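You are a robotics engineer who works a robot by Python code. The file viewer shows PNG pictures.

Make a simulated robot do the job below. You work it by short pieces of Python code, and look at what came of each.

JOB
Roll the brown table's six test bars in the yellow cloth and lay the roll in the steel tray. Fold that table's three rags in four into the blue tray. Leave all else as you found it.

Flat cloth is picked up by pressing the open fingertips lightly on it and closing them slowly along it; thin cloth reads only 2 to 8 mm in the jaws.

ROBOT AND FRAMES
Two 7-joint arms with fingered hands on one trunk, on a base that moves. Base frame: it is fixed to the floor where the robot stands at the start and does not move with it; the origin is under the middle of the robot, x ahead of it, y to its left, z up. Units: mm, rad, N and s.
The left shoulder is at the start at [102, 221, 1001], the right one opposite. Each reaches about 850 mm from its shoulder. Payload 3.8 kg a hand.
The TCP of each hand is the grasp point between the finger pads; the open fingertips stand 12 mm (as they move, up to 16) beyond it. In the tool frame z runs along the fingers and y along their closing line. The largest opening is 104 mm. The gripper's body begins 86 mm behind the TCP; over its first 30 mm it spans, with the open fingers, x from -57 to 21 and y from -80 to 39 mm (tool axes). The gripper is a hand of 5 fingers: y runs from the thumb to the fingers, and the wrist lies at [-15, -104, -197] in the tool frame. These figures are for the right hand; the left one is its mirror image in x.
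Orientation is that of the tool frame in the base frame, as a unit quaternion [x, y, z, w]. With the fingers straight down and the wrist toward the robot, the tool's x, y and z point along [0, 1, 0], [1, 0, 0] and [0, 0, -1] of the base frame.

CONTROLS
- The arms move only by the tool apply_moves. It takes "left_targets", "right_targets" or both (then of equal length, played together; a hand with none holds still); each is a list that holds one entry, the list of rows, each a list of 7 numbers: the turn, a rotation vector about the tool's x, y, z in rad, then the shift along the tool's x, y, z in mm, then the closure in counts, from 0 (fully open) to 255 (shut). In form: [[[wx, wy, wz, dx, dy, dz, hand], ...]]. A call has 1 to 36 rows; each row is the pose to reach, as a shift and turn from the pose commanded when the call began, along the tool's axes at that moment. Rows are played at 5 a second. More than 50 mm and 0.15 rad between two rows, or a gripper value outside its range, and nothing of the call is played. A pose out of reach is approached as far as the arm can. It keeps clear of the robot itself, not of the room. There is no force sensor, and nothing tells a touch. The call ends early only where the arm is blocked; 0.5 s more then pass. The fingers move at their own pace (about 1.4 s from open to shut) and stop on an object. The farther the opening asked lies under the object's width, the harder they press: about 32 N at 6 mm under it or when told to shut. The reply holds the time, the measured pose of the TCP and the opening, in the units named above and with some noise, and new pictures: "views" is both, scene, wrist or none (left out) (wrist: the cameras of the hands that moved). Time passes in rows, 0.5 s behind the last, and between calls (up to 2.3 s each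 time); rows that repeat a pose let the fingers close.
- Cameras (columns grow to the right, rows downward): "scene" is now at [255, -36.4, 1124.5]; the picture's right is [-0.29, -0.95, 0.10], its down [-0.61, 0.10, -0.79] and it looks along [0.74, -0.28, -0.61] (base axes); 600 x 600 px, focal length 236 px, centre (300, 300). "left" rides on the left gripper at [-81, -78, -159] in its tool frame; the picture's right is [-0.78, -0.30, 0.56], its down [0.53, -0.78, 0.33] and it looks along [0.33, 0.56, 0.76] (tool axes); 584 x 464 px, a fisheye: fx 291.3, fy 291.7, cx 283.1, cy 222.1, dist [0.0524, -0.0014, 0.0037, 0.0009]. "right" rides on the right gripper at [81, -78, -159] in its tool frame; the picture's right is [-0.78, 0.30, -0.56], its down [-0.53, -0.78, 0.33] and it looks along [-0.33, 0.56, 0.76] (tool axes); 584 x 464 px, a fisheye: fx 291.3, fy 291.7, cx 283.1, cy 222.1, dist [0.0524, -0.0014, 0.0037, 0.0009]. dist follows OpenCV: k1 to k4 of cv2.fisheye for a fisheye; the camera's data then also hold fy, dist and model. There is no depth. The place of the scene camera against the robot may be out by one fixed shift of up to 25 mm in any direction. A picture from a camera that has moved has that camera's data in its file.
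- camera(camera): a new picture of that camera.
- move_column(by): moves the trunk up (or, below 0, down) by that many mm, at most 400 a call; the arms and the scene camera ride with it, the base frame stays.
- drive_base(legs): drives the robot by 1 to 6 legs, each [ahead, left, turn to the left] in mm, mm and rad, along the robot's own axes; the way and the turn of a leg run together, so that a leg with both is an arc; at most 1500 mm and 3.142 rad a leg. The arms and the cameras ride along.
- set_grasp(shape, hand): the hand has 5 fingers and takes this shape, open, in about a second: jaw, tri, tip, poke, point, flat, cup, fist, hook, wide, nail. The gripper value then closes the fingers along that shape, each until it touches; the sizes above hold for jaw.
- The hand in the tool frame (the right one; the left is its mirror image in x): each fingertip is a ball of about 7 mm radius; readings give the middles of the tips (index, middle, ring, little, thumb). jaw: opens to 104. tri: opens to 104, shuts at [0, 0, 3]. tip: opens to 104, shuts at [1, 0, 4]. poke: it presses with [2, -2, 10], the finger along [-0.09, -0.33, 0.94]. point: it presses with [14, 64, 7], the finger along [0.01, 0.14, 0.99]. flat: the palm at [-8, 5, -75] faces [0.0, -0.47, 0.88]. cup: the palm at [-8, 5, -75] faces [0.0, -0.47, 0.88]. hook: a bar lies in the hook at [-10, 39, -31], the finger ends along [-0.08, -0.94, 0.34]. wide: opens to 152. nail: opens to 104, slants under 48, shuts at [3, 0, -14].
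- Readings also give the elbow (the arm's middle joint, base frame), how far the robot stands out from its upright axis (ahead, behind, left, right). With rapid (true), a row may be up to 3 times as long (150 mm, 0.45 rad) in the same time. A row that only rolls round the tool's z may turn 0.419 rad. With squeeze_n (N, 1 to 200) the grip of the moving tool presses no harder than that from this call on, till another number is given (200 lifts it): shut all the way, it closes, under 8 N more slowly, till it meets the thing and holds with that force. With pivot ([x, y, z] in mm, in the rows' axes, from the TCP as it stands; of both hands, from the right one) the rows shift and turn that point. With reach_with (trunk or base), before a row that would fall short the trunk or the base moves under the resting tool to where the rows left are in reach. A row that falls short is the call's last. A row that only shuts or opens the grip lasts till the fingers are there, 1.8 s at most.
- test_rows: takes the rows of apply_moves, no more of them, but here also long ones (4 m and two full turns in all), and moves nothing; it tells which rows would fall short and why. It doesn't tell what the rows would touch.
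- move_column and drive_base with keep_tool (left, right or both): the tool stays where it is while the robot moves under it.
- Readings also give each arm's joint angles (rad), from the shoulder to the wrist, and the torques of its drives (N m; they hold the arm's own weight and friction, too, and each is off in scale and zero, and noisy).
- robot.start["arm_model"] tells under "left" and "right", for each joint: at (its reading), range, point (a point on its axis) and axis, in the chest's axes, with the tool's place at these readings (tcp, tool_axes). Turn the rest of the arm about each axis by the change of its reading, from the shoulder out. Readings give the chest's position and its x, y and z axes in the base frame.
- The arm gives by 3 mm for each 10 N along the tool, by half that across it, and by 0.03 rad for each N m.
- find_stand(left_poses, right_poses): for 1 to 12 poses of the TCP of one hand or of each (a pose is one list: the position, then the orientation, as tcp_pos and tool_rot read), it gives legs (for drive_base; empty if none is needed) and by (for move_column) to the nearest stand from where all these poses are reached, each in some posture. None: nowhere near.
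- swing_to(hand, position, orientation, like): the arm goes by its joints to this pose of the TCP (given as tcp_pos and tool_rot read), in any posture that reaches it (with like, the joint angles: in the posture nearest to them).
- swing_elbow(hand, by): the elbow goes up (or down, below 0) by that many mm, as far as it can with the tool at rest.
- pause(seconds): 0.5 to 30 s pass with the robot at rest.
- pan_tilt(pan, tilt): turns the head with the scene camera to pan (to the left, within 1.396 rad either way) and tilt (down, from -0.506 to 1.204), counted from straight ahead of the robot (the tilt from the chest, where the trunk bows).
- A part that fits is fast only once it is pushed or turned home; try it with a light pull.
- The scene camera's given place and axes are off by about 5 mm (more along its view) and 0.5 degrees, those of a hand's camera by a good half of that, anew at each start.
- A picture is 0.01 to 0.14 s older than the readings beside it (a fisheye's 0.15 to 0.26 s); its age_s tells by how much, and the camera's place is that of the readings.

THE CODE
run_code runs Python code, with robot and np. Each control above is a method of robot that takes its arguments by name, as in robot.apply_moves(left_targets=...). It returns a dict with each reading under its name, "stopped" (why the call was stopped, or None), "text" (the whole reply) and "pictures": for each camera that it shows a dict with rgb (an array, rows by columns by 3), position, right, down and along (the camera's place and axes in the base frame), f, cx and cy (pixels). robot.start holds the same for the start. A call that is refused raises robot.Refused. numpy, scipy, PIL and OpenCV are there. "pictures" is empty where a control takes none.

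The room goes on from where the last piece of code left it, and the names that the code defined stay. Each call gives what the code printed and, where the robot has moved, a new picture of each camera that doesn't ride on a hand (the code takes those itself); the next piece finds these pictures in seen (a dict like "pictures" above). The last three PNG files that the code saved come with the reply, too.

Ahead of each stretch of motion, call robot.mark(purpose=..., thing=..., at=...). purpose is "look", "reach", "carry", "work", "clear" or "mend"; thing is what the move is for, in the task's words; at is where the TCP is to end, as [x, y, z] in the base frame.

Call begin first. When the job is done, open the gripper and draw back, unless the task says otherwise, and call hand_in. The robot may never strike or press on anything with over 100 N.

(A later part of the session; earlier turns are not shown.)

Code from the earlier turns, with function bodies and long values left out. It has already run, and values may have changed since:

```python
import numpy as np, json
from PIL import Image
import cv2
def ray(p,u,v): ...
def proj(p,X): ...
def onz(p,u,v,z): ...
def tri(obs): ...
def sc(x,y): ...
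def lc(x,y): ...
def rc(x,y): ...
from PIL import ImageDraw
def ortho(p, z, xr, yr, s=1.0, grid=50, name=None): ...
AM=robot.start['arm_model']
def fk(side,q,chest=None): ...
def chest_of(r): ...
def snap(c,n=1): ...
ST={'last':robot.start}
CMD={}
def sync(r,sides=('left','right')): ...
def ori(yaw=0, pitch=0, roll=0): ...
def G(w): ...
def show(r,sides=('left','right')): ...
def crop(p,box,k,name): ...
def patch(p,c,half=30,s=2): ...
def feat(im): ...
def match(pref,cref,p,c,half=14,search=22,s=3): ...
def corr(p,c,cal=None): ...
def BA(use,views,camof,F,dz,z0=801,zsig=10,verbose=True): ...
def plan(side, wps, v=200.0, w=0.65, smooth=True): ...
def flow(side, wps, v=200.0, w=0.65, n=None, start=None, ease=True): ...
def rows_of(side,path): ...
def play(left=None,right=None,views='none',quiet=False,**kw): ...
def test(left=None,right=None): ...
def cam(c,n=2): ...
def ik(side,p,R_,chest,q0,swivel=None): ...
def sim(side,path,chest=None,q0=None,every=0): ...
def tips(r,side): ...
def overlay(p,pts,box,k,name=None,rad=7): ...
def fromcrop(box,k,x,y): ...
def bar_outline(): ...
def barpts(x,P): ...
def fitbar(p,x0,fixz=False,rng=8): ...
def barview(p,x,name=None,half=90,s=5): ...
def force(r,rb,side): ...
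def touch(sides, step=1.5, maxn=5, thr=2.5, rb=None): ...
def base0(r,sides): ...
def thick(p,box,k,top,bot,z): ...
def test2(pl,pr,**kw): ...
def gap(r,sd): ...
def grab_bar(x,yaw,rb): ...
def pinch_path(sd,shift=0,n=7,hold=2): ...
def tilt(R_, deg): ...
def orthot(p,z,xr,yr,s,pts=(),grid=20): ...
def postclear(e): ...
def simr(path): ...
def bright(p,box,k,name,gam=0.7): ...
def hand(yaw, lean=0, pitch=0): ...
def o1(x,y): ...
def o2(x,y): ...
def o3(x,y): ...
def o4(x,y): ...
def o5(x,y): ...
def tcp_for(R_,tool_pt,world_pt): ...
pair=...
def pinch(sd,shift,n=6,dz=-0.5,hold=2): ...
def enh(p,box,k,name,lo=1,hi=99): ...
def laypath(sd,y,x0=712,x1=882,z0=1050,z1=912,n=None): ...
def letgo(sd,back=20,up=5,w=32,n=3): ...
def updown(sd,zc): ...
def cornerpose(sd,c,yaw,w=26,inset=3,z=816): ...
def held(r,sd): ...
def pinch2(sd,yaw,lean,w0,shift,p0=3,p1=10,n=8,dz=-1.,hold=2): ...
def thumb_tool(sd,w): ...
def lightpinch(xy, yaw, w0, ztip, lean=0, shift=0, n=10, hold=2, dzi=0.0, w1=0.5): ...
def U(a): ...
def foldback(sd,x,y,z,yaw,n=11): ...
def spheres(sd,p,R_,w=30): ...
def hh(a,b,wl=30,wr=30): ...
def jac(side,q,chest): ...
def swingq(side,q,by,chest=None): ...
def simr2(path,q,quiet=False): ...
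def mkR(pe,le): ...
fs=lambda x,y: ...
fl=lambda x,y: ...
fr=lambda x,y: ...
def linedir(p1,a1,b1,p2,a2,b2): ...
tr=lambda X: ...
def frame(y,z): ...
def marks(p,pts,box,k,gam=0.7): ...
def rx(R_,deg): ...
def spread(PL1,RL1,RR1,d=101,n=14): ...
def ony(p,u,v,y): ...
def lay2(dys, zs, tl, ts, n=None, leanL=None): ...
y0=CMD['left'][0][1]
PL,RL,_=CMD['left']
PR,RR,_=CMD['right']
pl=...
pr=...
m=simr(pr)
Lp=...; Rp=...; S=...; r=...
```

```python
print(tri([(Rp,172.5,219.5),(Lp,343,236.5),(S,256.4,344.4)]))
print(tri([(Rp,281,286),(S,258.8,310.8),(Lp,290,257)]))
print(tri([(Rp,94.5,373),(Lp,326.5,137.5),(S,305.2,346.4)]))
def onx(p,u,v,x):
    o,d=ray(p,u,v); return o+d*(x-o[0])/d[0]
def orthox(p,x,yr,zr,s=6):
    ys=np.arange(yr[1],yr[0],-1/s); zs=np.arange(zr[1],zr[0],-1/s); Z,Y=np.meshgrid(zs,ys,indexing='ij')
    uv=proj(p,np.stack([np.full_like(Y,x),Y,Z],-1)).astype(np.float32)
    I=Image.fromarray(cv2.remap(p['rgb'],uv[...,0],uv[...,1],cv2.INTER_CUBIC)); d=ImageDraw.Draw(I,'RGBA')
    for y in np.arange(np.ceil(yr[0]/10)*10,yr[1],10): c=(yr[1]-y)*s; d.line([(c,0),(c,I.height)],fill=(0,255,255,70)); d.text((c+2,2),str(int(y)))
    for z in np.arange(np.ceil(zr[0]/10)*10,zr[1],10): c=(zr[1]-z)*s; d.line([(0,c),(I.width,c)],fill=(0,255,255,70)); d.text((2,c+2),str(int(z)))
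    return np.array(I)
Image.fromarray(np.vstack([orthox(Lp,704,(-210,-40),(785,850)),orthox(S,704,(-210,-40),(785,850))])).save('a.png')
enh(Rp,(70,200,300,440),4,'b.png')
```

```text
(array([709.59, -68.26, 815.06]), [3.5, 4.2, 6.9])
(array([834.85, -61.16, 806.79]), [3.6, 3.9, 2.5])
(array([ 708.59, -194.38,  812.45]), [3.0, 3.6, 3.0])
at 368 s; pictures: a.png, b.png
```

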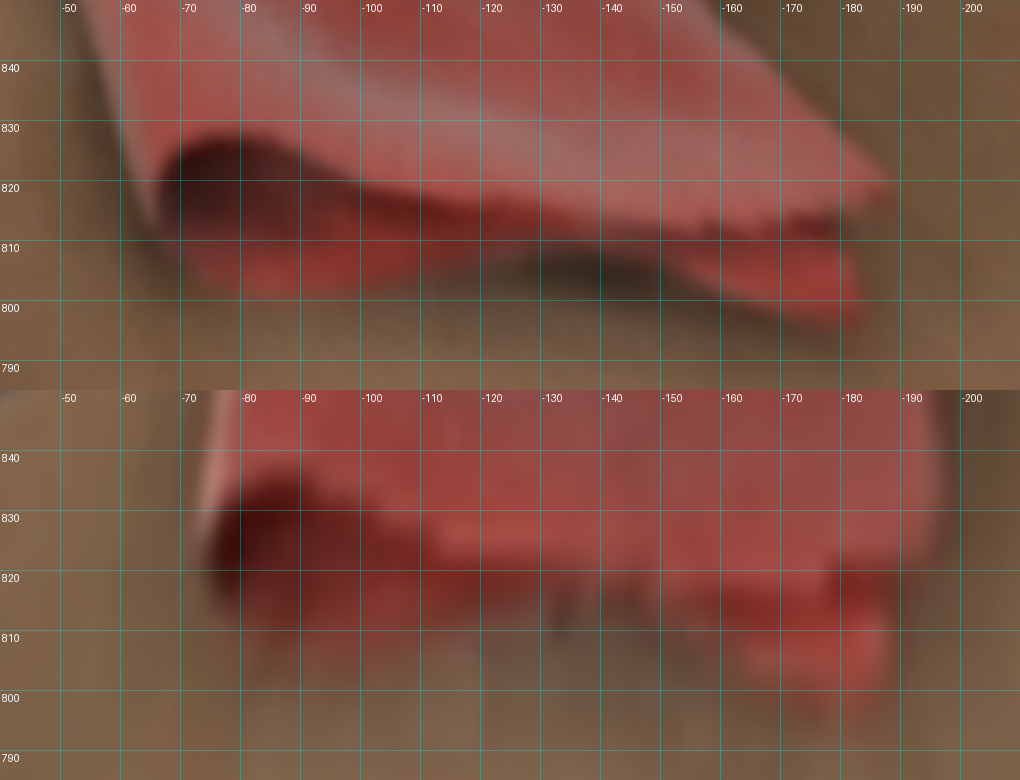

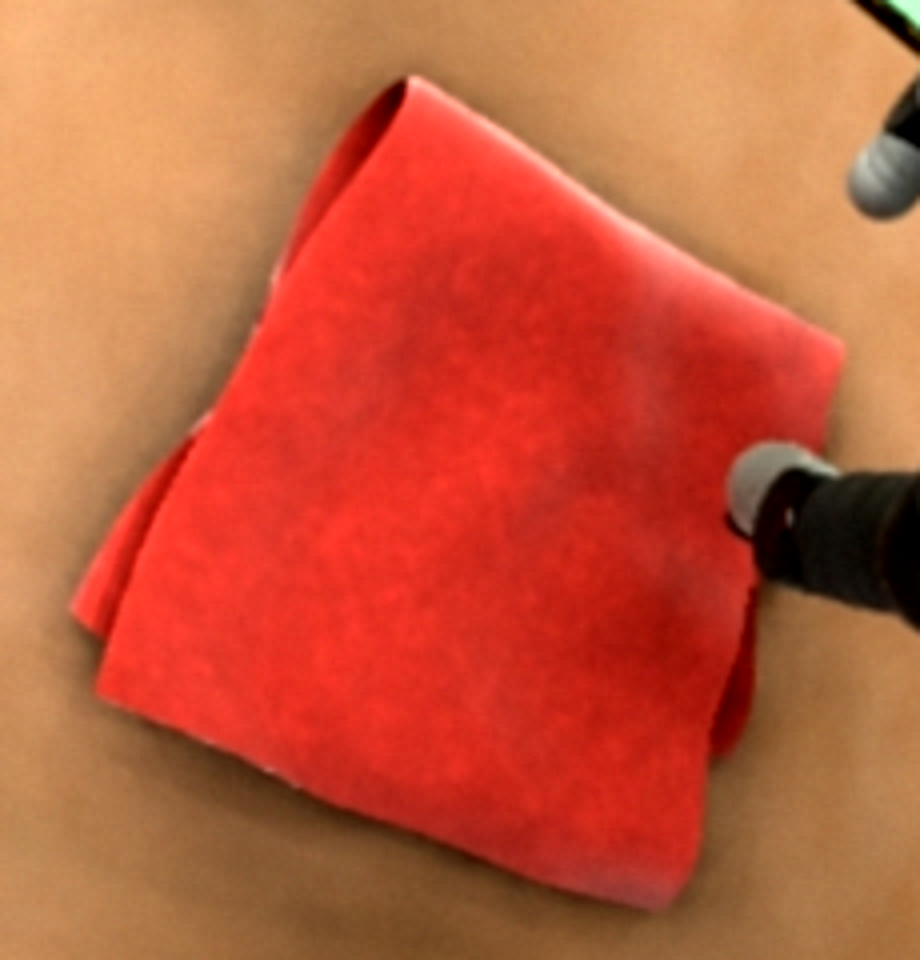

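```python
Pq=np.array([767.,-75.5,815.7])
robot.mark(purpose='reach',thing='red rag, folded in four',at=Pq.tolist())
path=flow('right',[dict(p=Pq+[0,-3,26],R=hand(92,4,-10),g=G(35),t=0.7),dict(p=Pq,R=hand(93,3,-14),g=G(33),t=0.6)],v=100)
print([hh(CMD['left'],b,36,33) for b in path][-2:]); m=simr(path)
r=play(right=path,quiet=True)
Rp0=cam('right',2); Lp0=cam('left',2)
path=pinch2('right',93,3,33,0,p0=-14,p1=-11,n=6,dz=0,hold=2)
r=play(right=path,squeeze_n=12); print(held(r,'right'))
S=cam('scene',3); Lp=cam('left',3); Rp=cam('right',3)
pair(Lp0,Rp0,'a.png',bl=(230,110,400,290),br=(150,180,330,360),k=5)
pair(Lp,Rp,'b.png',bl=(230,110,400,290),br=(150,180,330,360),k=5)
crop(S,(220,260,340,380),8,'c.png')
```

```text
[(21, 5, 64, 924, 807), (16, 5, 64, 924, 799)]
post clearance of the elbow centre 193 at [ 531.34 -428.74 1020.9 ] end elbow [ 549.83 -370.56 1037.2 ] q [0.86, 0.17, -0.88, 1.16, 0.92, -1.3, -0.78] err 0.0
t 371.4 stopped None base [253.9, -176.7, 0.202] chest [244.0, -178.7, 1230.0] out [590.0, 360.0, 520.0, 340.0]
  right [767.9 -75.9 815.3] err [ 0.9 -0.4 -0.4] [0.006, -0.002, 0.005] w 12.3 elbow [546.1, -376.8, 1032.9] q [0.836, 0.192, -0.855, 1.183, 0.942, -1.274, -0.801]
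18.1
at 371 s; pictures: scene, a.png, b.png, c.png
```

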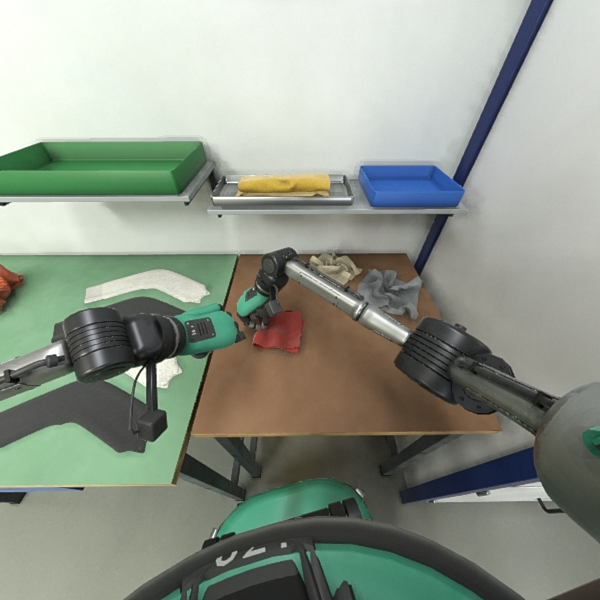

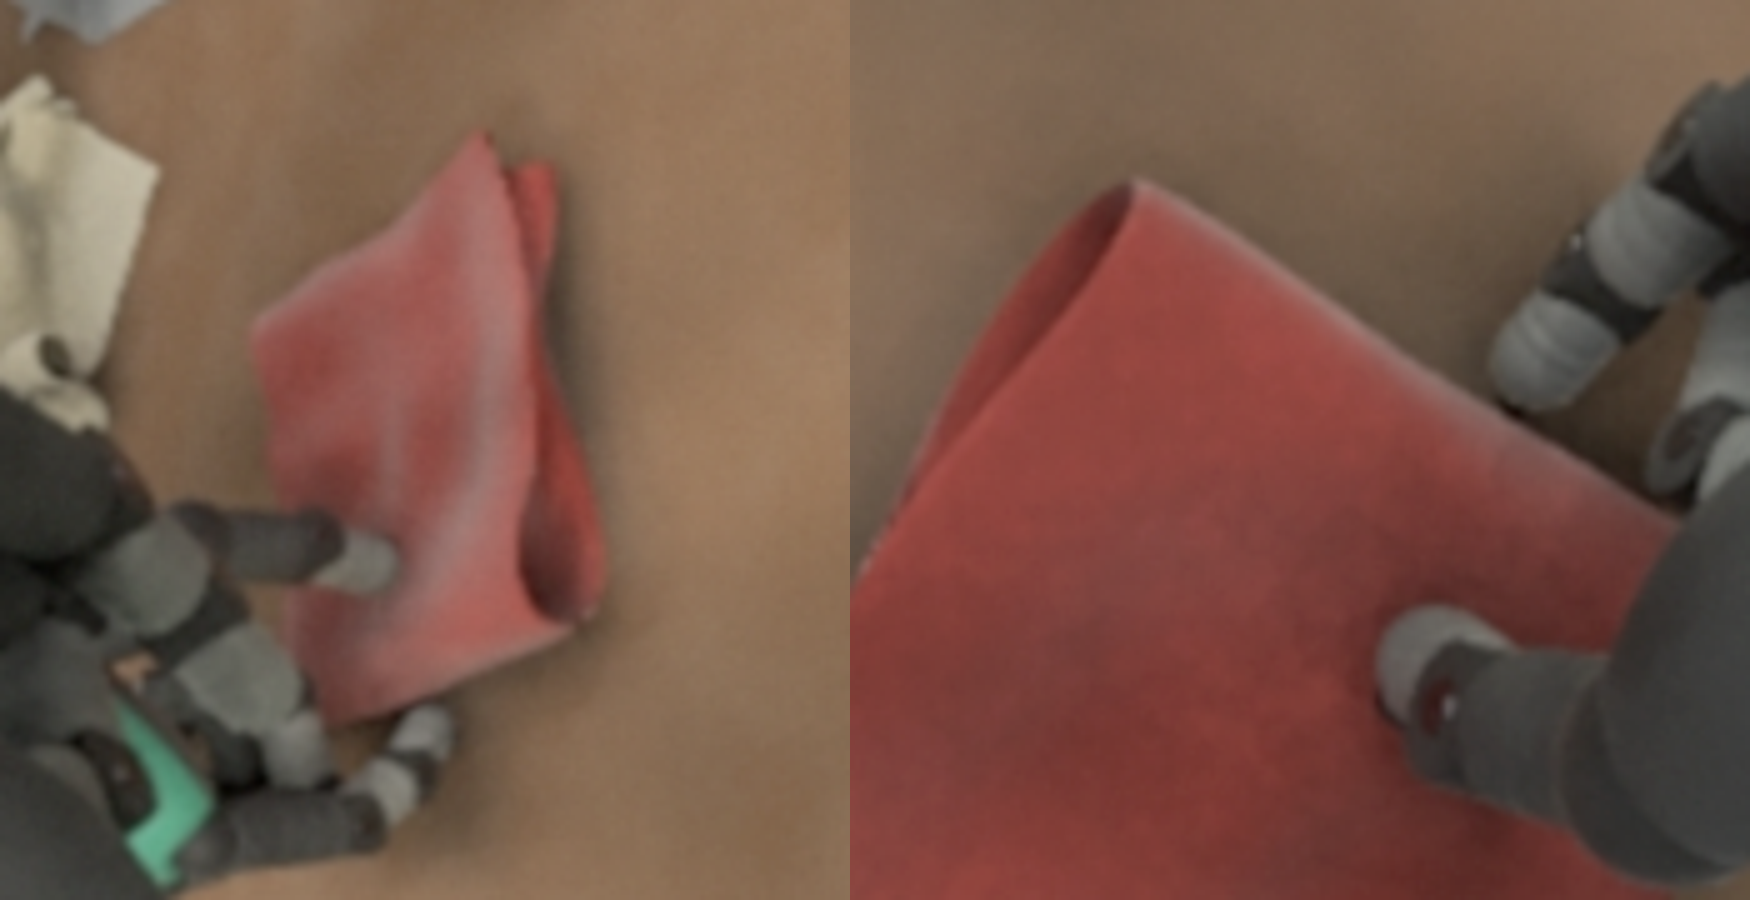

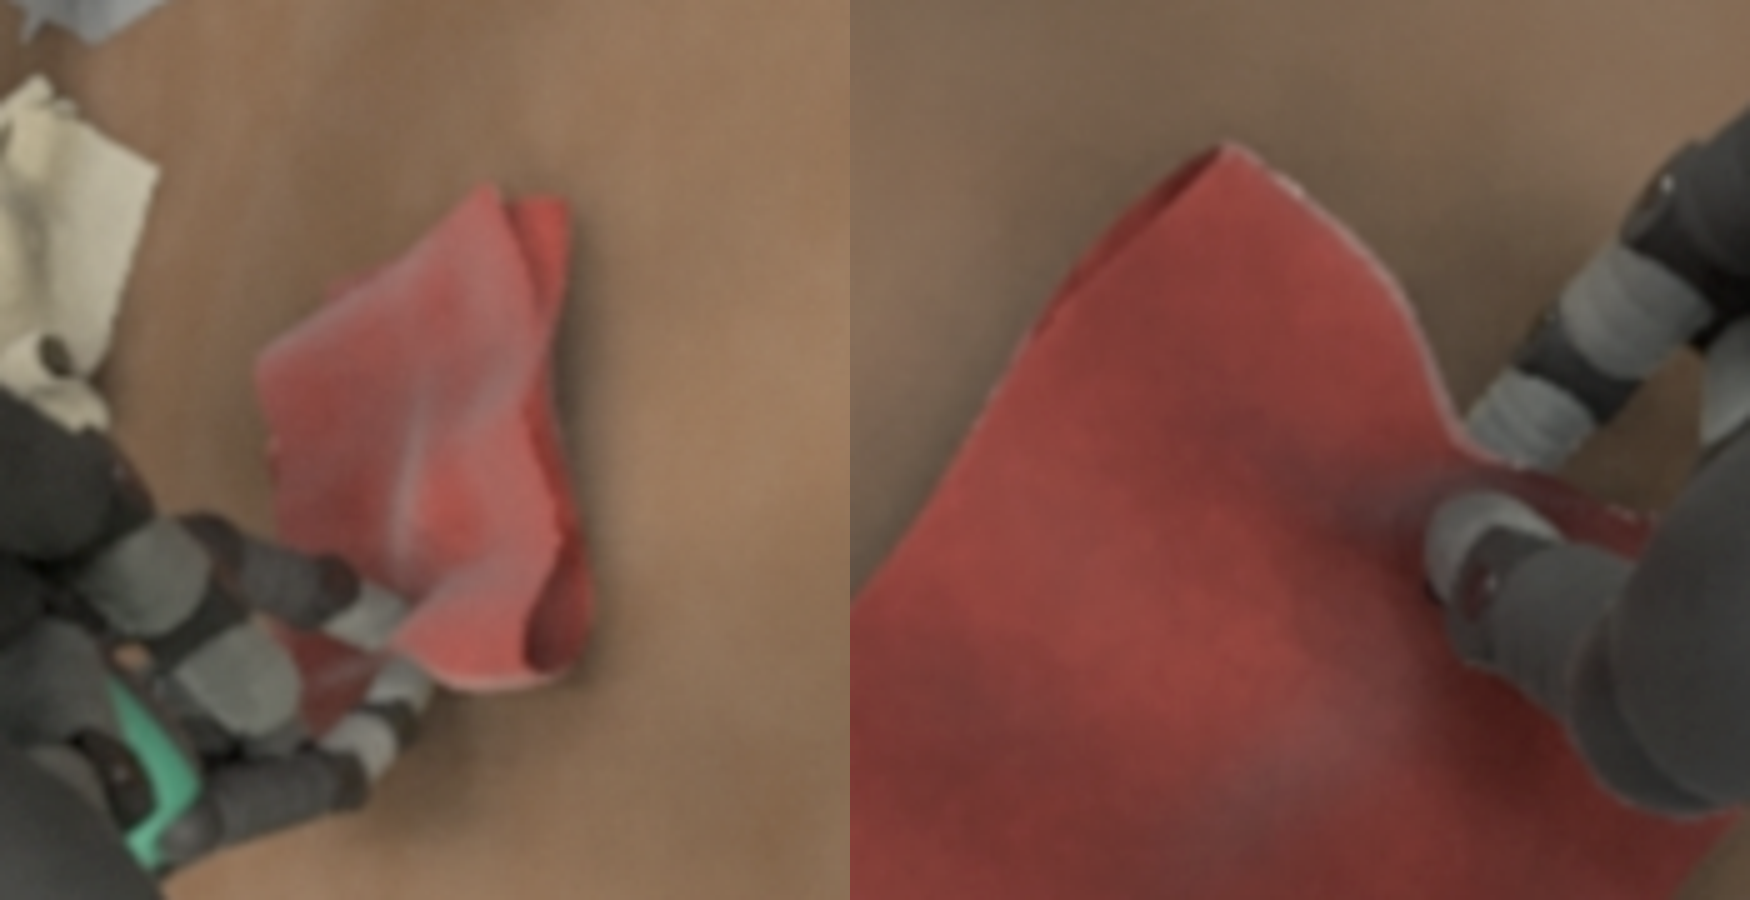

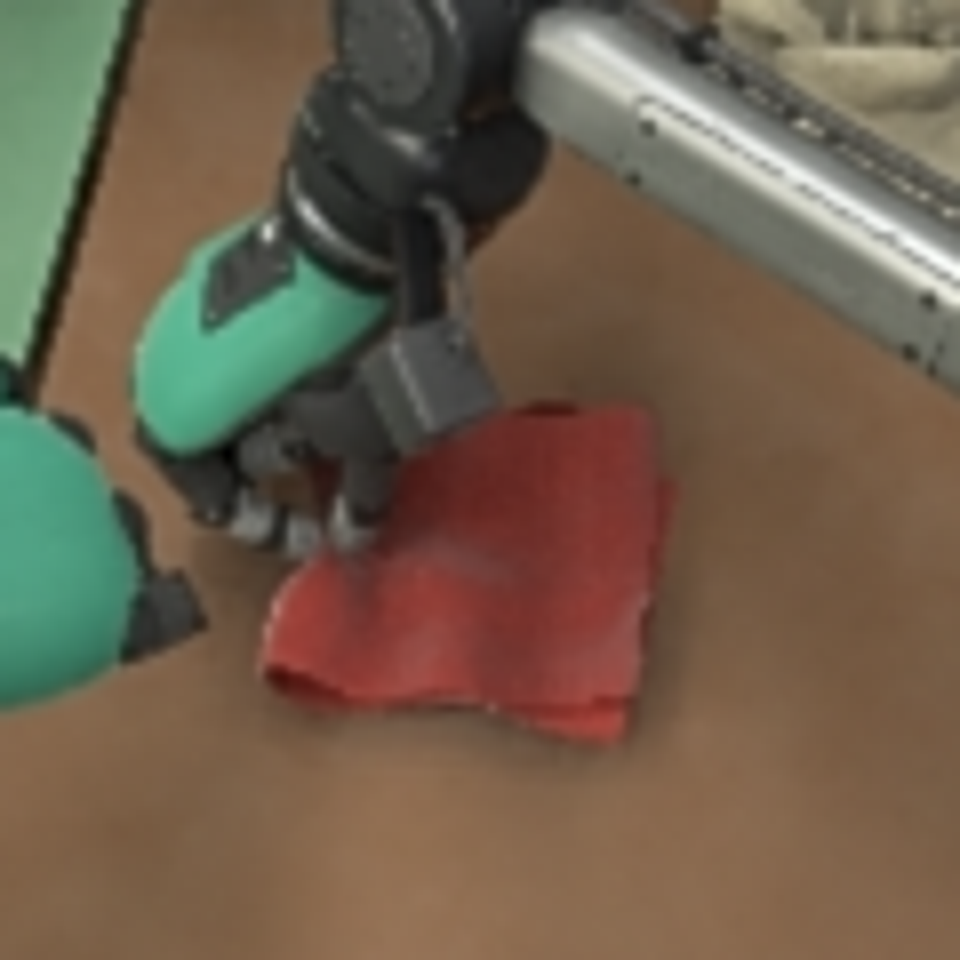

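```python
robot.mark(purpose='carry',thing='red rag, folded in four',at=[835,-330,1090])
path=flow('right',[dict(p=[769,-88,858],R=hand(92,3,-6),t=0.5),dict(p=[777,-135,928],R=hand(84,2,0),t=0.6),dict(p=[800,-220,1010],R=hand(62,0,6),t=0.7),dict(p=[835,-330,1090],R=hand(34,0,12),t=0.8)],v=190)
print([hh(CMD['left'],b,36,1)[0] for b in path][:6]); m=simr(path)
if m>105:
    r=play(right=path); print(held(r,'right'))
    S=cam('scene',3); Lp=cam('left',3); Rp=cam('right',3)
    pair(Lp,Rp,'b.png',bl=(84,0,584,464),br=(40,0,540,464),k=2)
    crop(S,(300,130,500,330),5,'c.png')
```

```text
[35, 52, 70, 77, 90, 107]
post clearance of the elbow centre 56 at [ 498.33 -565.74 1069.76] end elbow [ 498.33 -565.74 1069.76] q [0.62, 0.81, -0.14, 1.94, 1.0, -1.38, 0.05] err 0.0
at 371 s; pictures: none, as the robot has not moved
```

```python
def carry(zs=(858,925,1000,1085),yaws=(92,82,55,20),xs=(769,780,820,860),ys=(-88,-130,-210,-330),ps=(-6,2,14,24)):
    w=[dict(p=[x,y,z],R=hand(a,0,p_),t=0.6) for x,y,z,a,p_ in zip(xs,ys,zs,yaws,ps)]
    w+=[dict(p=[895,-440,1160],R=hand(0,0,24),t=0.7),dict(p=[975,-468,1150],R=hand(0,0,24),t=0.6),dict(p=[1075,-468,1090],R=hand(0,0,24),t=0.8)]
    return flow('right',w,v=190)
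path=carry(); print(len(path)); sim('right',path,every=2); simr(path)
```

```text
26
0 [767.26 -77.24 826.99] elbow [ 546.7  -382.11 1033.32] [0.84, 0.21, -0.83, 1.21, 0.98, -1.29, -0.81] 0.0
2 [768.93 -87.6  856.93] elbow [ 548.98 -396.15 1036.05] [0.84, 0.25, -0.77, 1.27, 1.05, -1.34, -0.8] 0.0
4 [ 774.6  -111.56  899.85] elbow [ 542.13 -430.   1032.79] [0.79, 0.36, -0.67, 1.45, 1.09, -1.35, -0.69] 0.0
6 [ 786.25 -145.01  942.18] elbow [ 529.84 -465.76 1030.7 ] [0.72, 0.47, -0.56, 1.62, 1.11, -1.32, -0.55] 0.0
8 [ 807.88 -184.85  979.13] elbow [ 512.88 -497.8  1029.3 ] [0.64, 0.56, -0.42, 1.76, 1.07, -1.24, -0.37] 0.0
10 [ 827.08 -228.27 1014.4 ] elbow [ 495.87 -523.69 1030.17] [0.56, 0.64, -0.3, 1.88, 0.97, -1.18, -0.16] 0.0
12 [ 842.69 -275.   1047.58] elbow [ 481.64 -542.49 1032.37] [0.49, 0.7, -0.19, 1.98, 0.82, -1.17, 0.06] 0.0
14 [ 858.67 -325.89 1082.15] elbow [ 474.16 -552.73 1035.  ] [0.46, 0.72, -0.09, 2.05, 0.66, -1.2, 0.26] 0.0
16 [ 874.98 -390.89 1131.01] elbow [ 487.45 -563.79 1056.66] [0.54, 0.78, -0.01, 2.01, 0.62, -1.32, 0.34] 0.0
18 [ 897.25 -442.02 1159.97] elbow [ 503.7  -566.17 1076.3 ] [0.66, 0.81, -0.02, 1.91, 0.54, -1.39, 0.4] 0.0
20 [ 949.13 -464.63 1154.48] elbow [ 525.01 -553.94 1089.34] [0.79, 0.78, -0.09, 1.67, 0.54, -1.28, 0.29] 0.0
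22 [1002.23 -468.   1141.01] elbow [ 551.67 -529.49 1103.58] [0.93, 0.7, -0.18, 1.41, 0.51, -1.16, 0.21] 0.0
24 [1051.2  -468.   1110.17] elbow [ 573.67 -501.96 1117.74] [1.05, 0.61, -0.24, 1.12, 0.49, -0.99, 0.13] 0.0
right end elbow [ 585.16 -485.72 1129.04] wrist [ 899.25 -482.93 1227.71] q [1.12, 0.56, -0.27, 0.93, 0.48, -0.89, 0.07] worst 0.1 min-y elbow [ 496.09 -567.4  1069.22]
post clearance of the elbow centre 55 at [ 496.09 -567.4  1069.22] end elbow [ 585.16 -485.72 1129.04] q [1.12, 0.56, -0.27, 0.93, 0.48, -0.89, 0.07] err 0.1
at 371 s; pictures: none, as the robot has not moved
```

```python
q0=ST['last']['right_joint angles']
for by in(-10,-15,-20,-25,-30,-40):
    q,e=swingq('right',q0,by); print(by,e,np.round(q,2)); simr2(path,q)
print(np.round(AM['right']['range'],2))
```

```text
-10 [ 535.59 -367.06 1022.36] [ 0.78  0.14 -0.75  1.18  0.85 -1.32 -0.84]
clear 92 at [ 514.3  -529.97 1052.51] end elbow [ 587.56 -471.38 1122.31] q [1.11, 0.49, -0.14, 0.93, 0.4, -0.92, -0.0] worst 0.1
-15 [ 529.47 -360.28 1017.07] [ 0.76  0.11 -0.69  1.18  0.8  -1.35 -0.87]
clear 113 at [ 527.5  -508.54 1051.01] end elbow [ 589.02 -462.62 1119.37] q [1.1, 0.45, -0.06, 0.93, 0.35, -0.93, -0.04] worst 0.1
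-20 [ 523.33 -353.02 1012.37] [ 0.73  0.08 -0.63  1.18  0.74 -1.38 -0.9 ]
clear 133 at [ 532.54 -488.56 1044.37] end elbow [ 590.49 -453.84 1117.2 ] q [1.1, 0.41, 0.01, 0.93, 0.3, -0.94, -0.08] worst 0.1
-25 [ 516.01 -343.72 1007.55] [ 0.7   0.04 -0.55  1.18  0.67 -1.41 -0.93]
clear 157 at [ 548.7  -465.29 1052.03] end elbow [ 592.22 -443.43 1115.61] q [1.1, 0.37, 0.09, 0.93, 0.24, -0.95, -0.13] worst 0.1
-30 [ 505.84 -329.59 1002.35] [ 0.67 -0.03 -0.45  1.18  0.58 -1.45 -0.98]
clear 186 at [ 555.02 -436.3  1049.68] end elbow [ 594.6  -429.22 1115.05] q [1.11, 0.31, 0.2, 0.93, 0.16, -0.96, -0.2] worst 0.1
-40 [ 488.45 -301.71  998.12] [ 0.62 -0.15 -0.28  1.18  0.4  -1.5  -1.09]
clear 216 at [ 598.52 -405.72 1118.21] end elbow [ 598.52 -405.72 1118.21] q [1.14, 0.21, 0.38, 0.93, 0.03, -0.97, -0.31] worst 0.1
[[-1.15  2.97]
 [-0.4   2.57]
 [-2.57  2.57]
 [ 0.03  2.51]
 [-2.86  2.86]
 [-2.01  2.01]
 [-3.    3.  ]]
at 371 s; pictures: none, as the robot has not moved
```

```python
robot.mark(purpose='carry',thing='red rag, folded in four',at=[880,-440,1165])
r=robot.swing_elbow(hand='right',by=-26); ST['last']=r; show(r,('right',))
w=[dict(p=[769,-88,858],R=hand(92,0,-6),t=0.6),dict(p=[780,-130,925],R=hand(82,0,2),t=0.6),dict(p=[815,-210,1000],R=hand(55,0,12),t=0.6),dict(p=[850,-330,1090],R=hand(22,0,18),t=0.6),dict(p=[885,-445,1168],R=hand(2,0,20),t=0.8)]
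path=flow('right',w,v=190); m=simr(path); print([hh(CMD['left'],b,36,1)[0] for b in path][:6])
if m>105:
    r=play(right=path); print(held(r,'right'))
    S=cam('scene',3); Lp=cam('left',3); Rp=cam('right',3)
    pair(Lp,Rp,'b.png',bl=(84,0,584,464),br=(40,0,540,464),k=2)
    crop(S,(330,100,530,300),5,'c.png')
```

```text
t 372.4 stopped None base [253.9, -176.7, 0.202] chest [244.0, -178.6, 1229.5] out [590.0, 360.0, 520.0, 340.0]
  right [768.4 -75.6 815.5] err [ 1.4 -0.1 -0.2] [-0.002, -0.001, -0.001] w 12.3 elbow [520.0, -347.9, 1010.1] q [0.717, 0.054, -0.583, 1.18, 0.71, -1.395, -0.927]
post clearance of the elbow centre 137 at [ 535.53 -485.41 1045.62] end elbow [ 535.53 -485.41 1045.62] q [0.75, 0.47, 0.18, 1.89, 0.36, -1.63, 0.07] err 0.0
[33, 48, 65, 79, 85, 100]
t 376.7 stopped None base [253.9, -176.8, 0.202] chest [244.6, -178.9, 1229.3] out [590.0, 360.0, 520.0, 480.0]
  right [ 885.1 -446.1 1166.6] err [ 0.1 -1.1 -1.4] [0.001, 0.004, 0.001] w 7.2 elbow [518.0, -544.0, 1067.9] q [0.707, 0.707, 0.063, 1.897, 0.548, -1.539, 0.264]
15.2
at 378 s; pictures: scene, b.png, c.png
```

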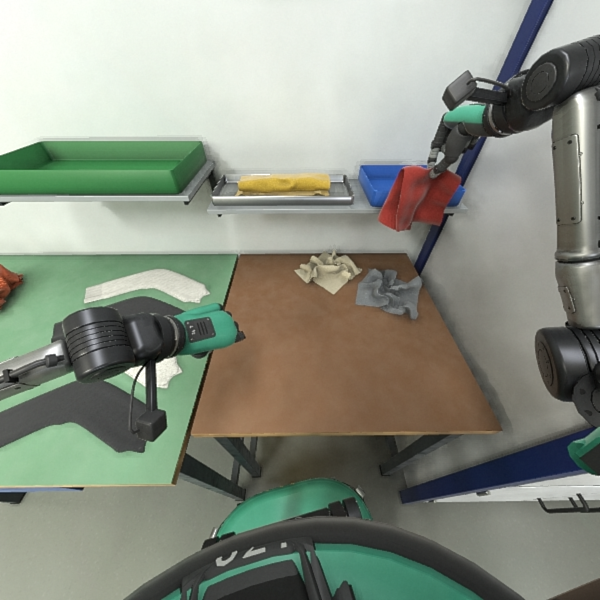

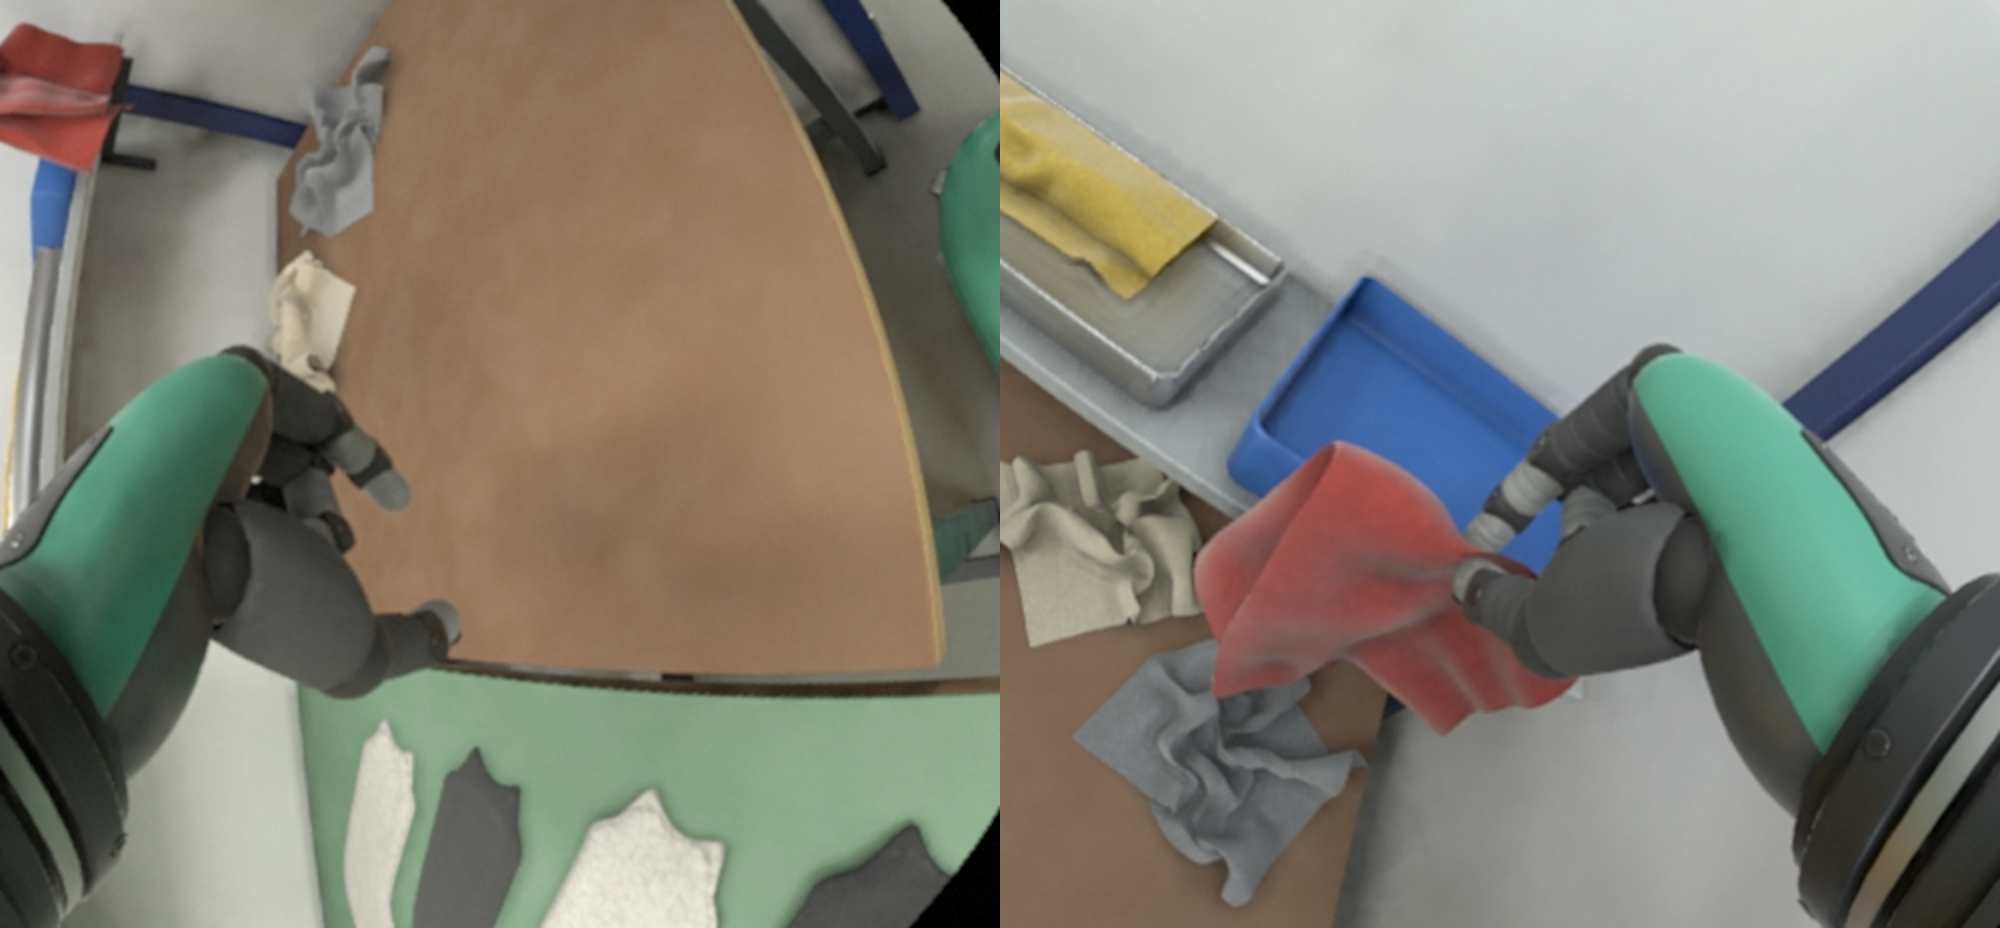

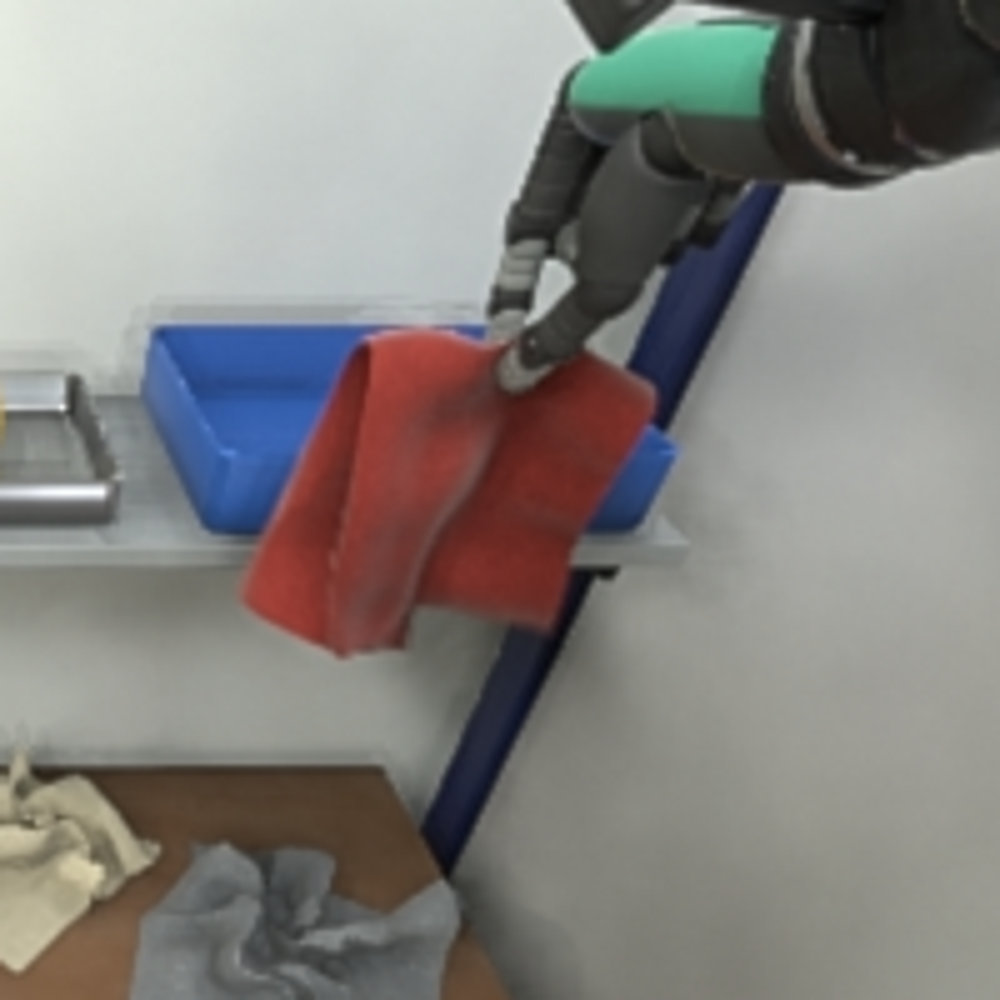

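```python
enh(Rp,(60,60,220,220),6,'a.png',0.5,99.9)
enh(Lp,(20,0,170,130),7,'b.png')
print(tri([(Rp,40+366/2,278/2),(S,330+155/5,100+327/5)]), tri([(Rp,40+255/2,418/2),(S,330+222/5,100+450/5)]))
for z,nm in((1106,'rim'),(1070,'floor')): pass
Image.fromarray(np.hstack([orthot(Rp,1106,(900,1150),(-600,-240),2.5),orthot(Rp,1071,(900,1150),(-600,-240),2.5)])).save('c.png')
```

```text
(array([1109.12, -360.  , 1110.69]), [0.2, 0.2]) (array([ 943.01, -359.11, 1109.32]), [0.4, 0.4])
at 378 s; pictures: a.png, b.png, c.png
```

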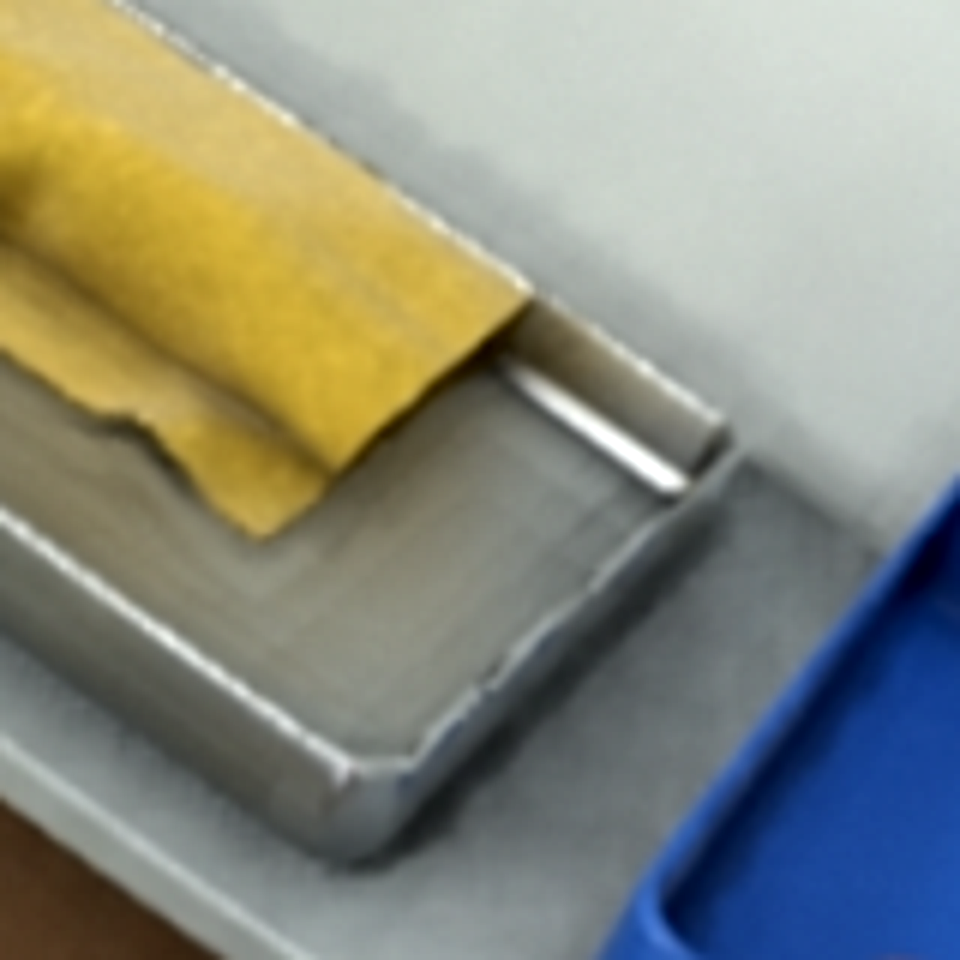

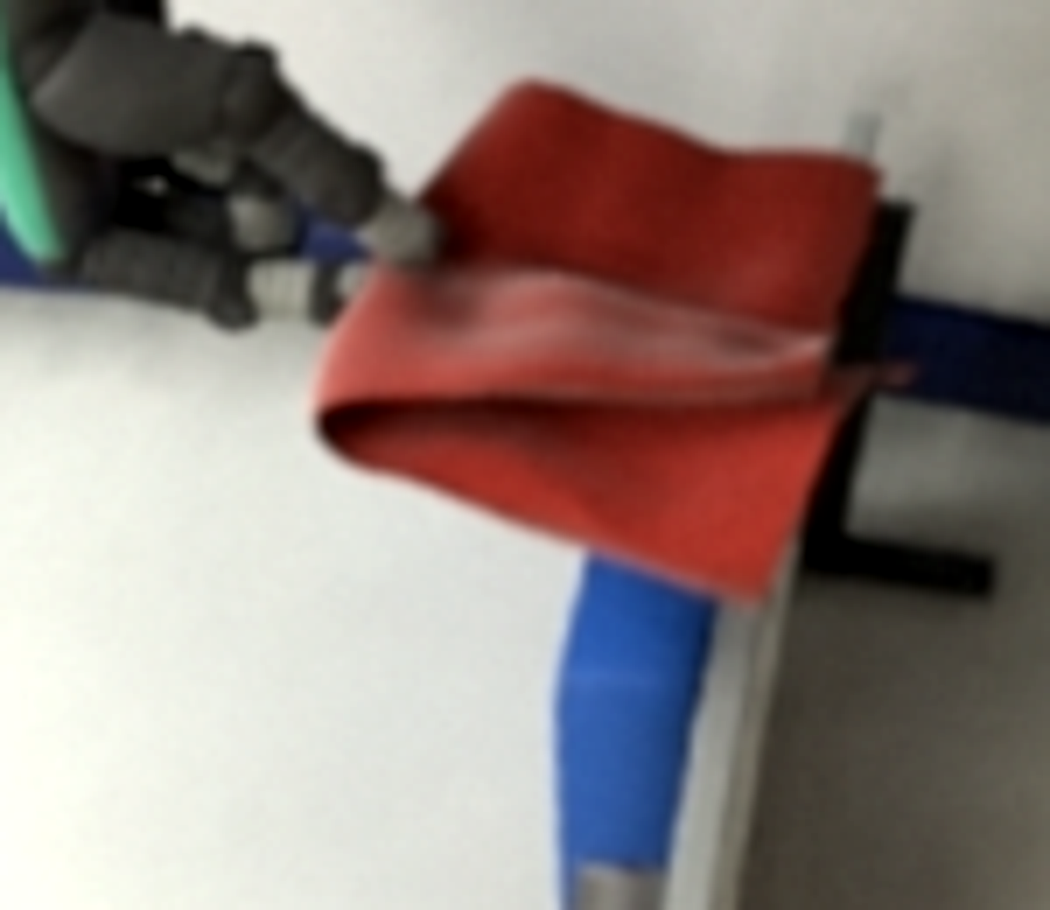

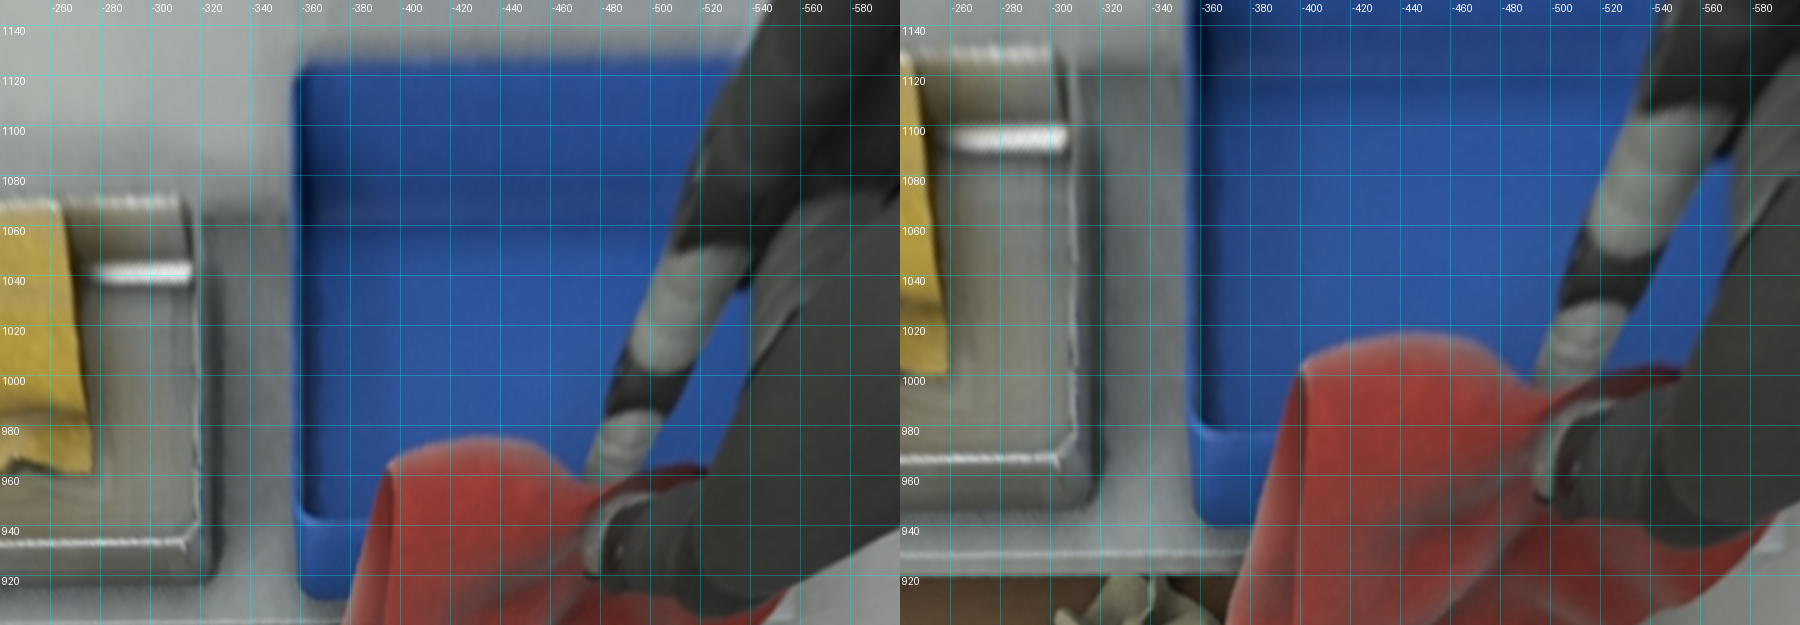

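```python
w=[dict(p=[945,-464,1160],R=hand(0,0,21),t=0.6),dict(p=[1015,-468,1134],R=hand(0,0,22),t=0.7),dict(p=[1064,-468,1108],R=hand(0,0,22),t=0.6),dict(p=[1076,-468,1095],t=0.4)]
path=flow('right',w,v=130); m=simr(path); sim('right',path,every=3)
sp=spheres('right',path[-1][0],path[-1][1],30); print('max x',(sp[:,0]+sp[:,3]).max(),'low at rim',[(round(s[0]),round(s[2]-s[3])) for s in sp if abs(s[0]-944)<s[3]+5 and s[2]-s[3]<1160])
print(robot.test_rows(right_targets=[rows_of('right',path)])['text'][:200])
robot.mark(purpose='carry',thing='red rag, folded in four',at=path[-1][0].tolist())
r=play(right=path); print(held(r,'right'))
S=cam('scene',3); Rp=cam('right',3)
Image.fromarray(Rp['rgb']).resize((1168,928),Image.BICUBIC).save('b.png')
crop(S,(330,100,530,300),5,'a.png')
Image.fromarray(orthot(Rp,1080,(920,1150),(-600,-340),3.5)).save('c.png')
```

```text
post clearance of the elbow centre 81 at [ 525.47 -540.66 1073.57] end elbow [ 592.89 -472.21 1134.63] q [1.16, 0.5, -0.19, 0.89, 0.42, -0.94, 0.01] err 0.2
0 [ 904.17 -453.04 1166.67] elbow [ 525.47 -540.66 1073.57] [0.75, 0.7, 0.03, 1.82, 0.53, -1.5, 0.24] 0.0
3 [ 961.98 -465.53 1155.62] elbow [ 546.49 -525.14 1088.16] [0.87, 0.66, -0.05, 1.57, 0.48, -1.35, 0.19] 0.0
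6 [1018.8  -468.   1132.29] elbow [ 567.86 -502.91 1104.25] [0.99, 0.6, -0.12, 1.29, 0.44, -1.17, 0.11] 0.0
9 [1064.71 -468.   1107.39] elbow [ 588.4  -478.96 1128.48] [1.13, 0.52, -0.18, 0.98, 0.42, -1.0, 0.03] 0.0
right end elbow [ 592.89 -472.21 1134.63] wrist [ 905.06 -482.89 1238.73] q [1.16, 0.5, -0.19, 0.89, 0.42, -0.94, 0.01] worst 0.2 min-y elbow [ 525.47 -540.66 1073.57]
max x 1117.6257158048713 low at rim [(966, 1160)]
every row is in reach
right fingertips at the last pose, as now bent (base frame): [[1084.0, -468.0, 1095.0], [1051.0, -478.0, 1147.0], [1047.0, -494.0, 1154.0], [1044.0, -506.0, 1158.0], [1070.0, -47
t 380.5 stopped None base [253.9, -176.7, 0.202] chest [244.5, -178.7, 1229.4] out [770.0, 360.0, 520.0, 510.0]
  right [1075.5 -468.7 1095. ] err [-0.5 -0.7  0. ] [-0.002, -0.001, -0.0] w 7.0 elbow [593.0, -471.9, 1134.0] q [1.159, 0.503, -0.182, 0.892, 0.417, -0.946, 0.005]
15.2
at 381 s; pictures: scene, b.png, a.png, c.png
```

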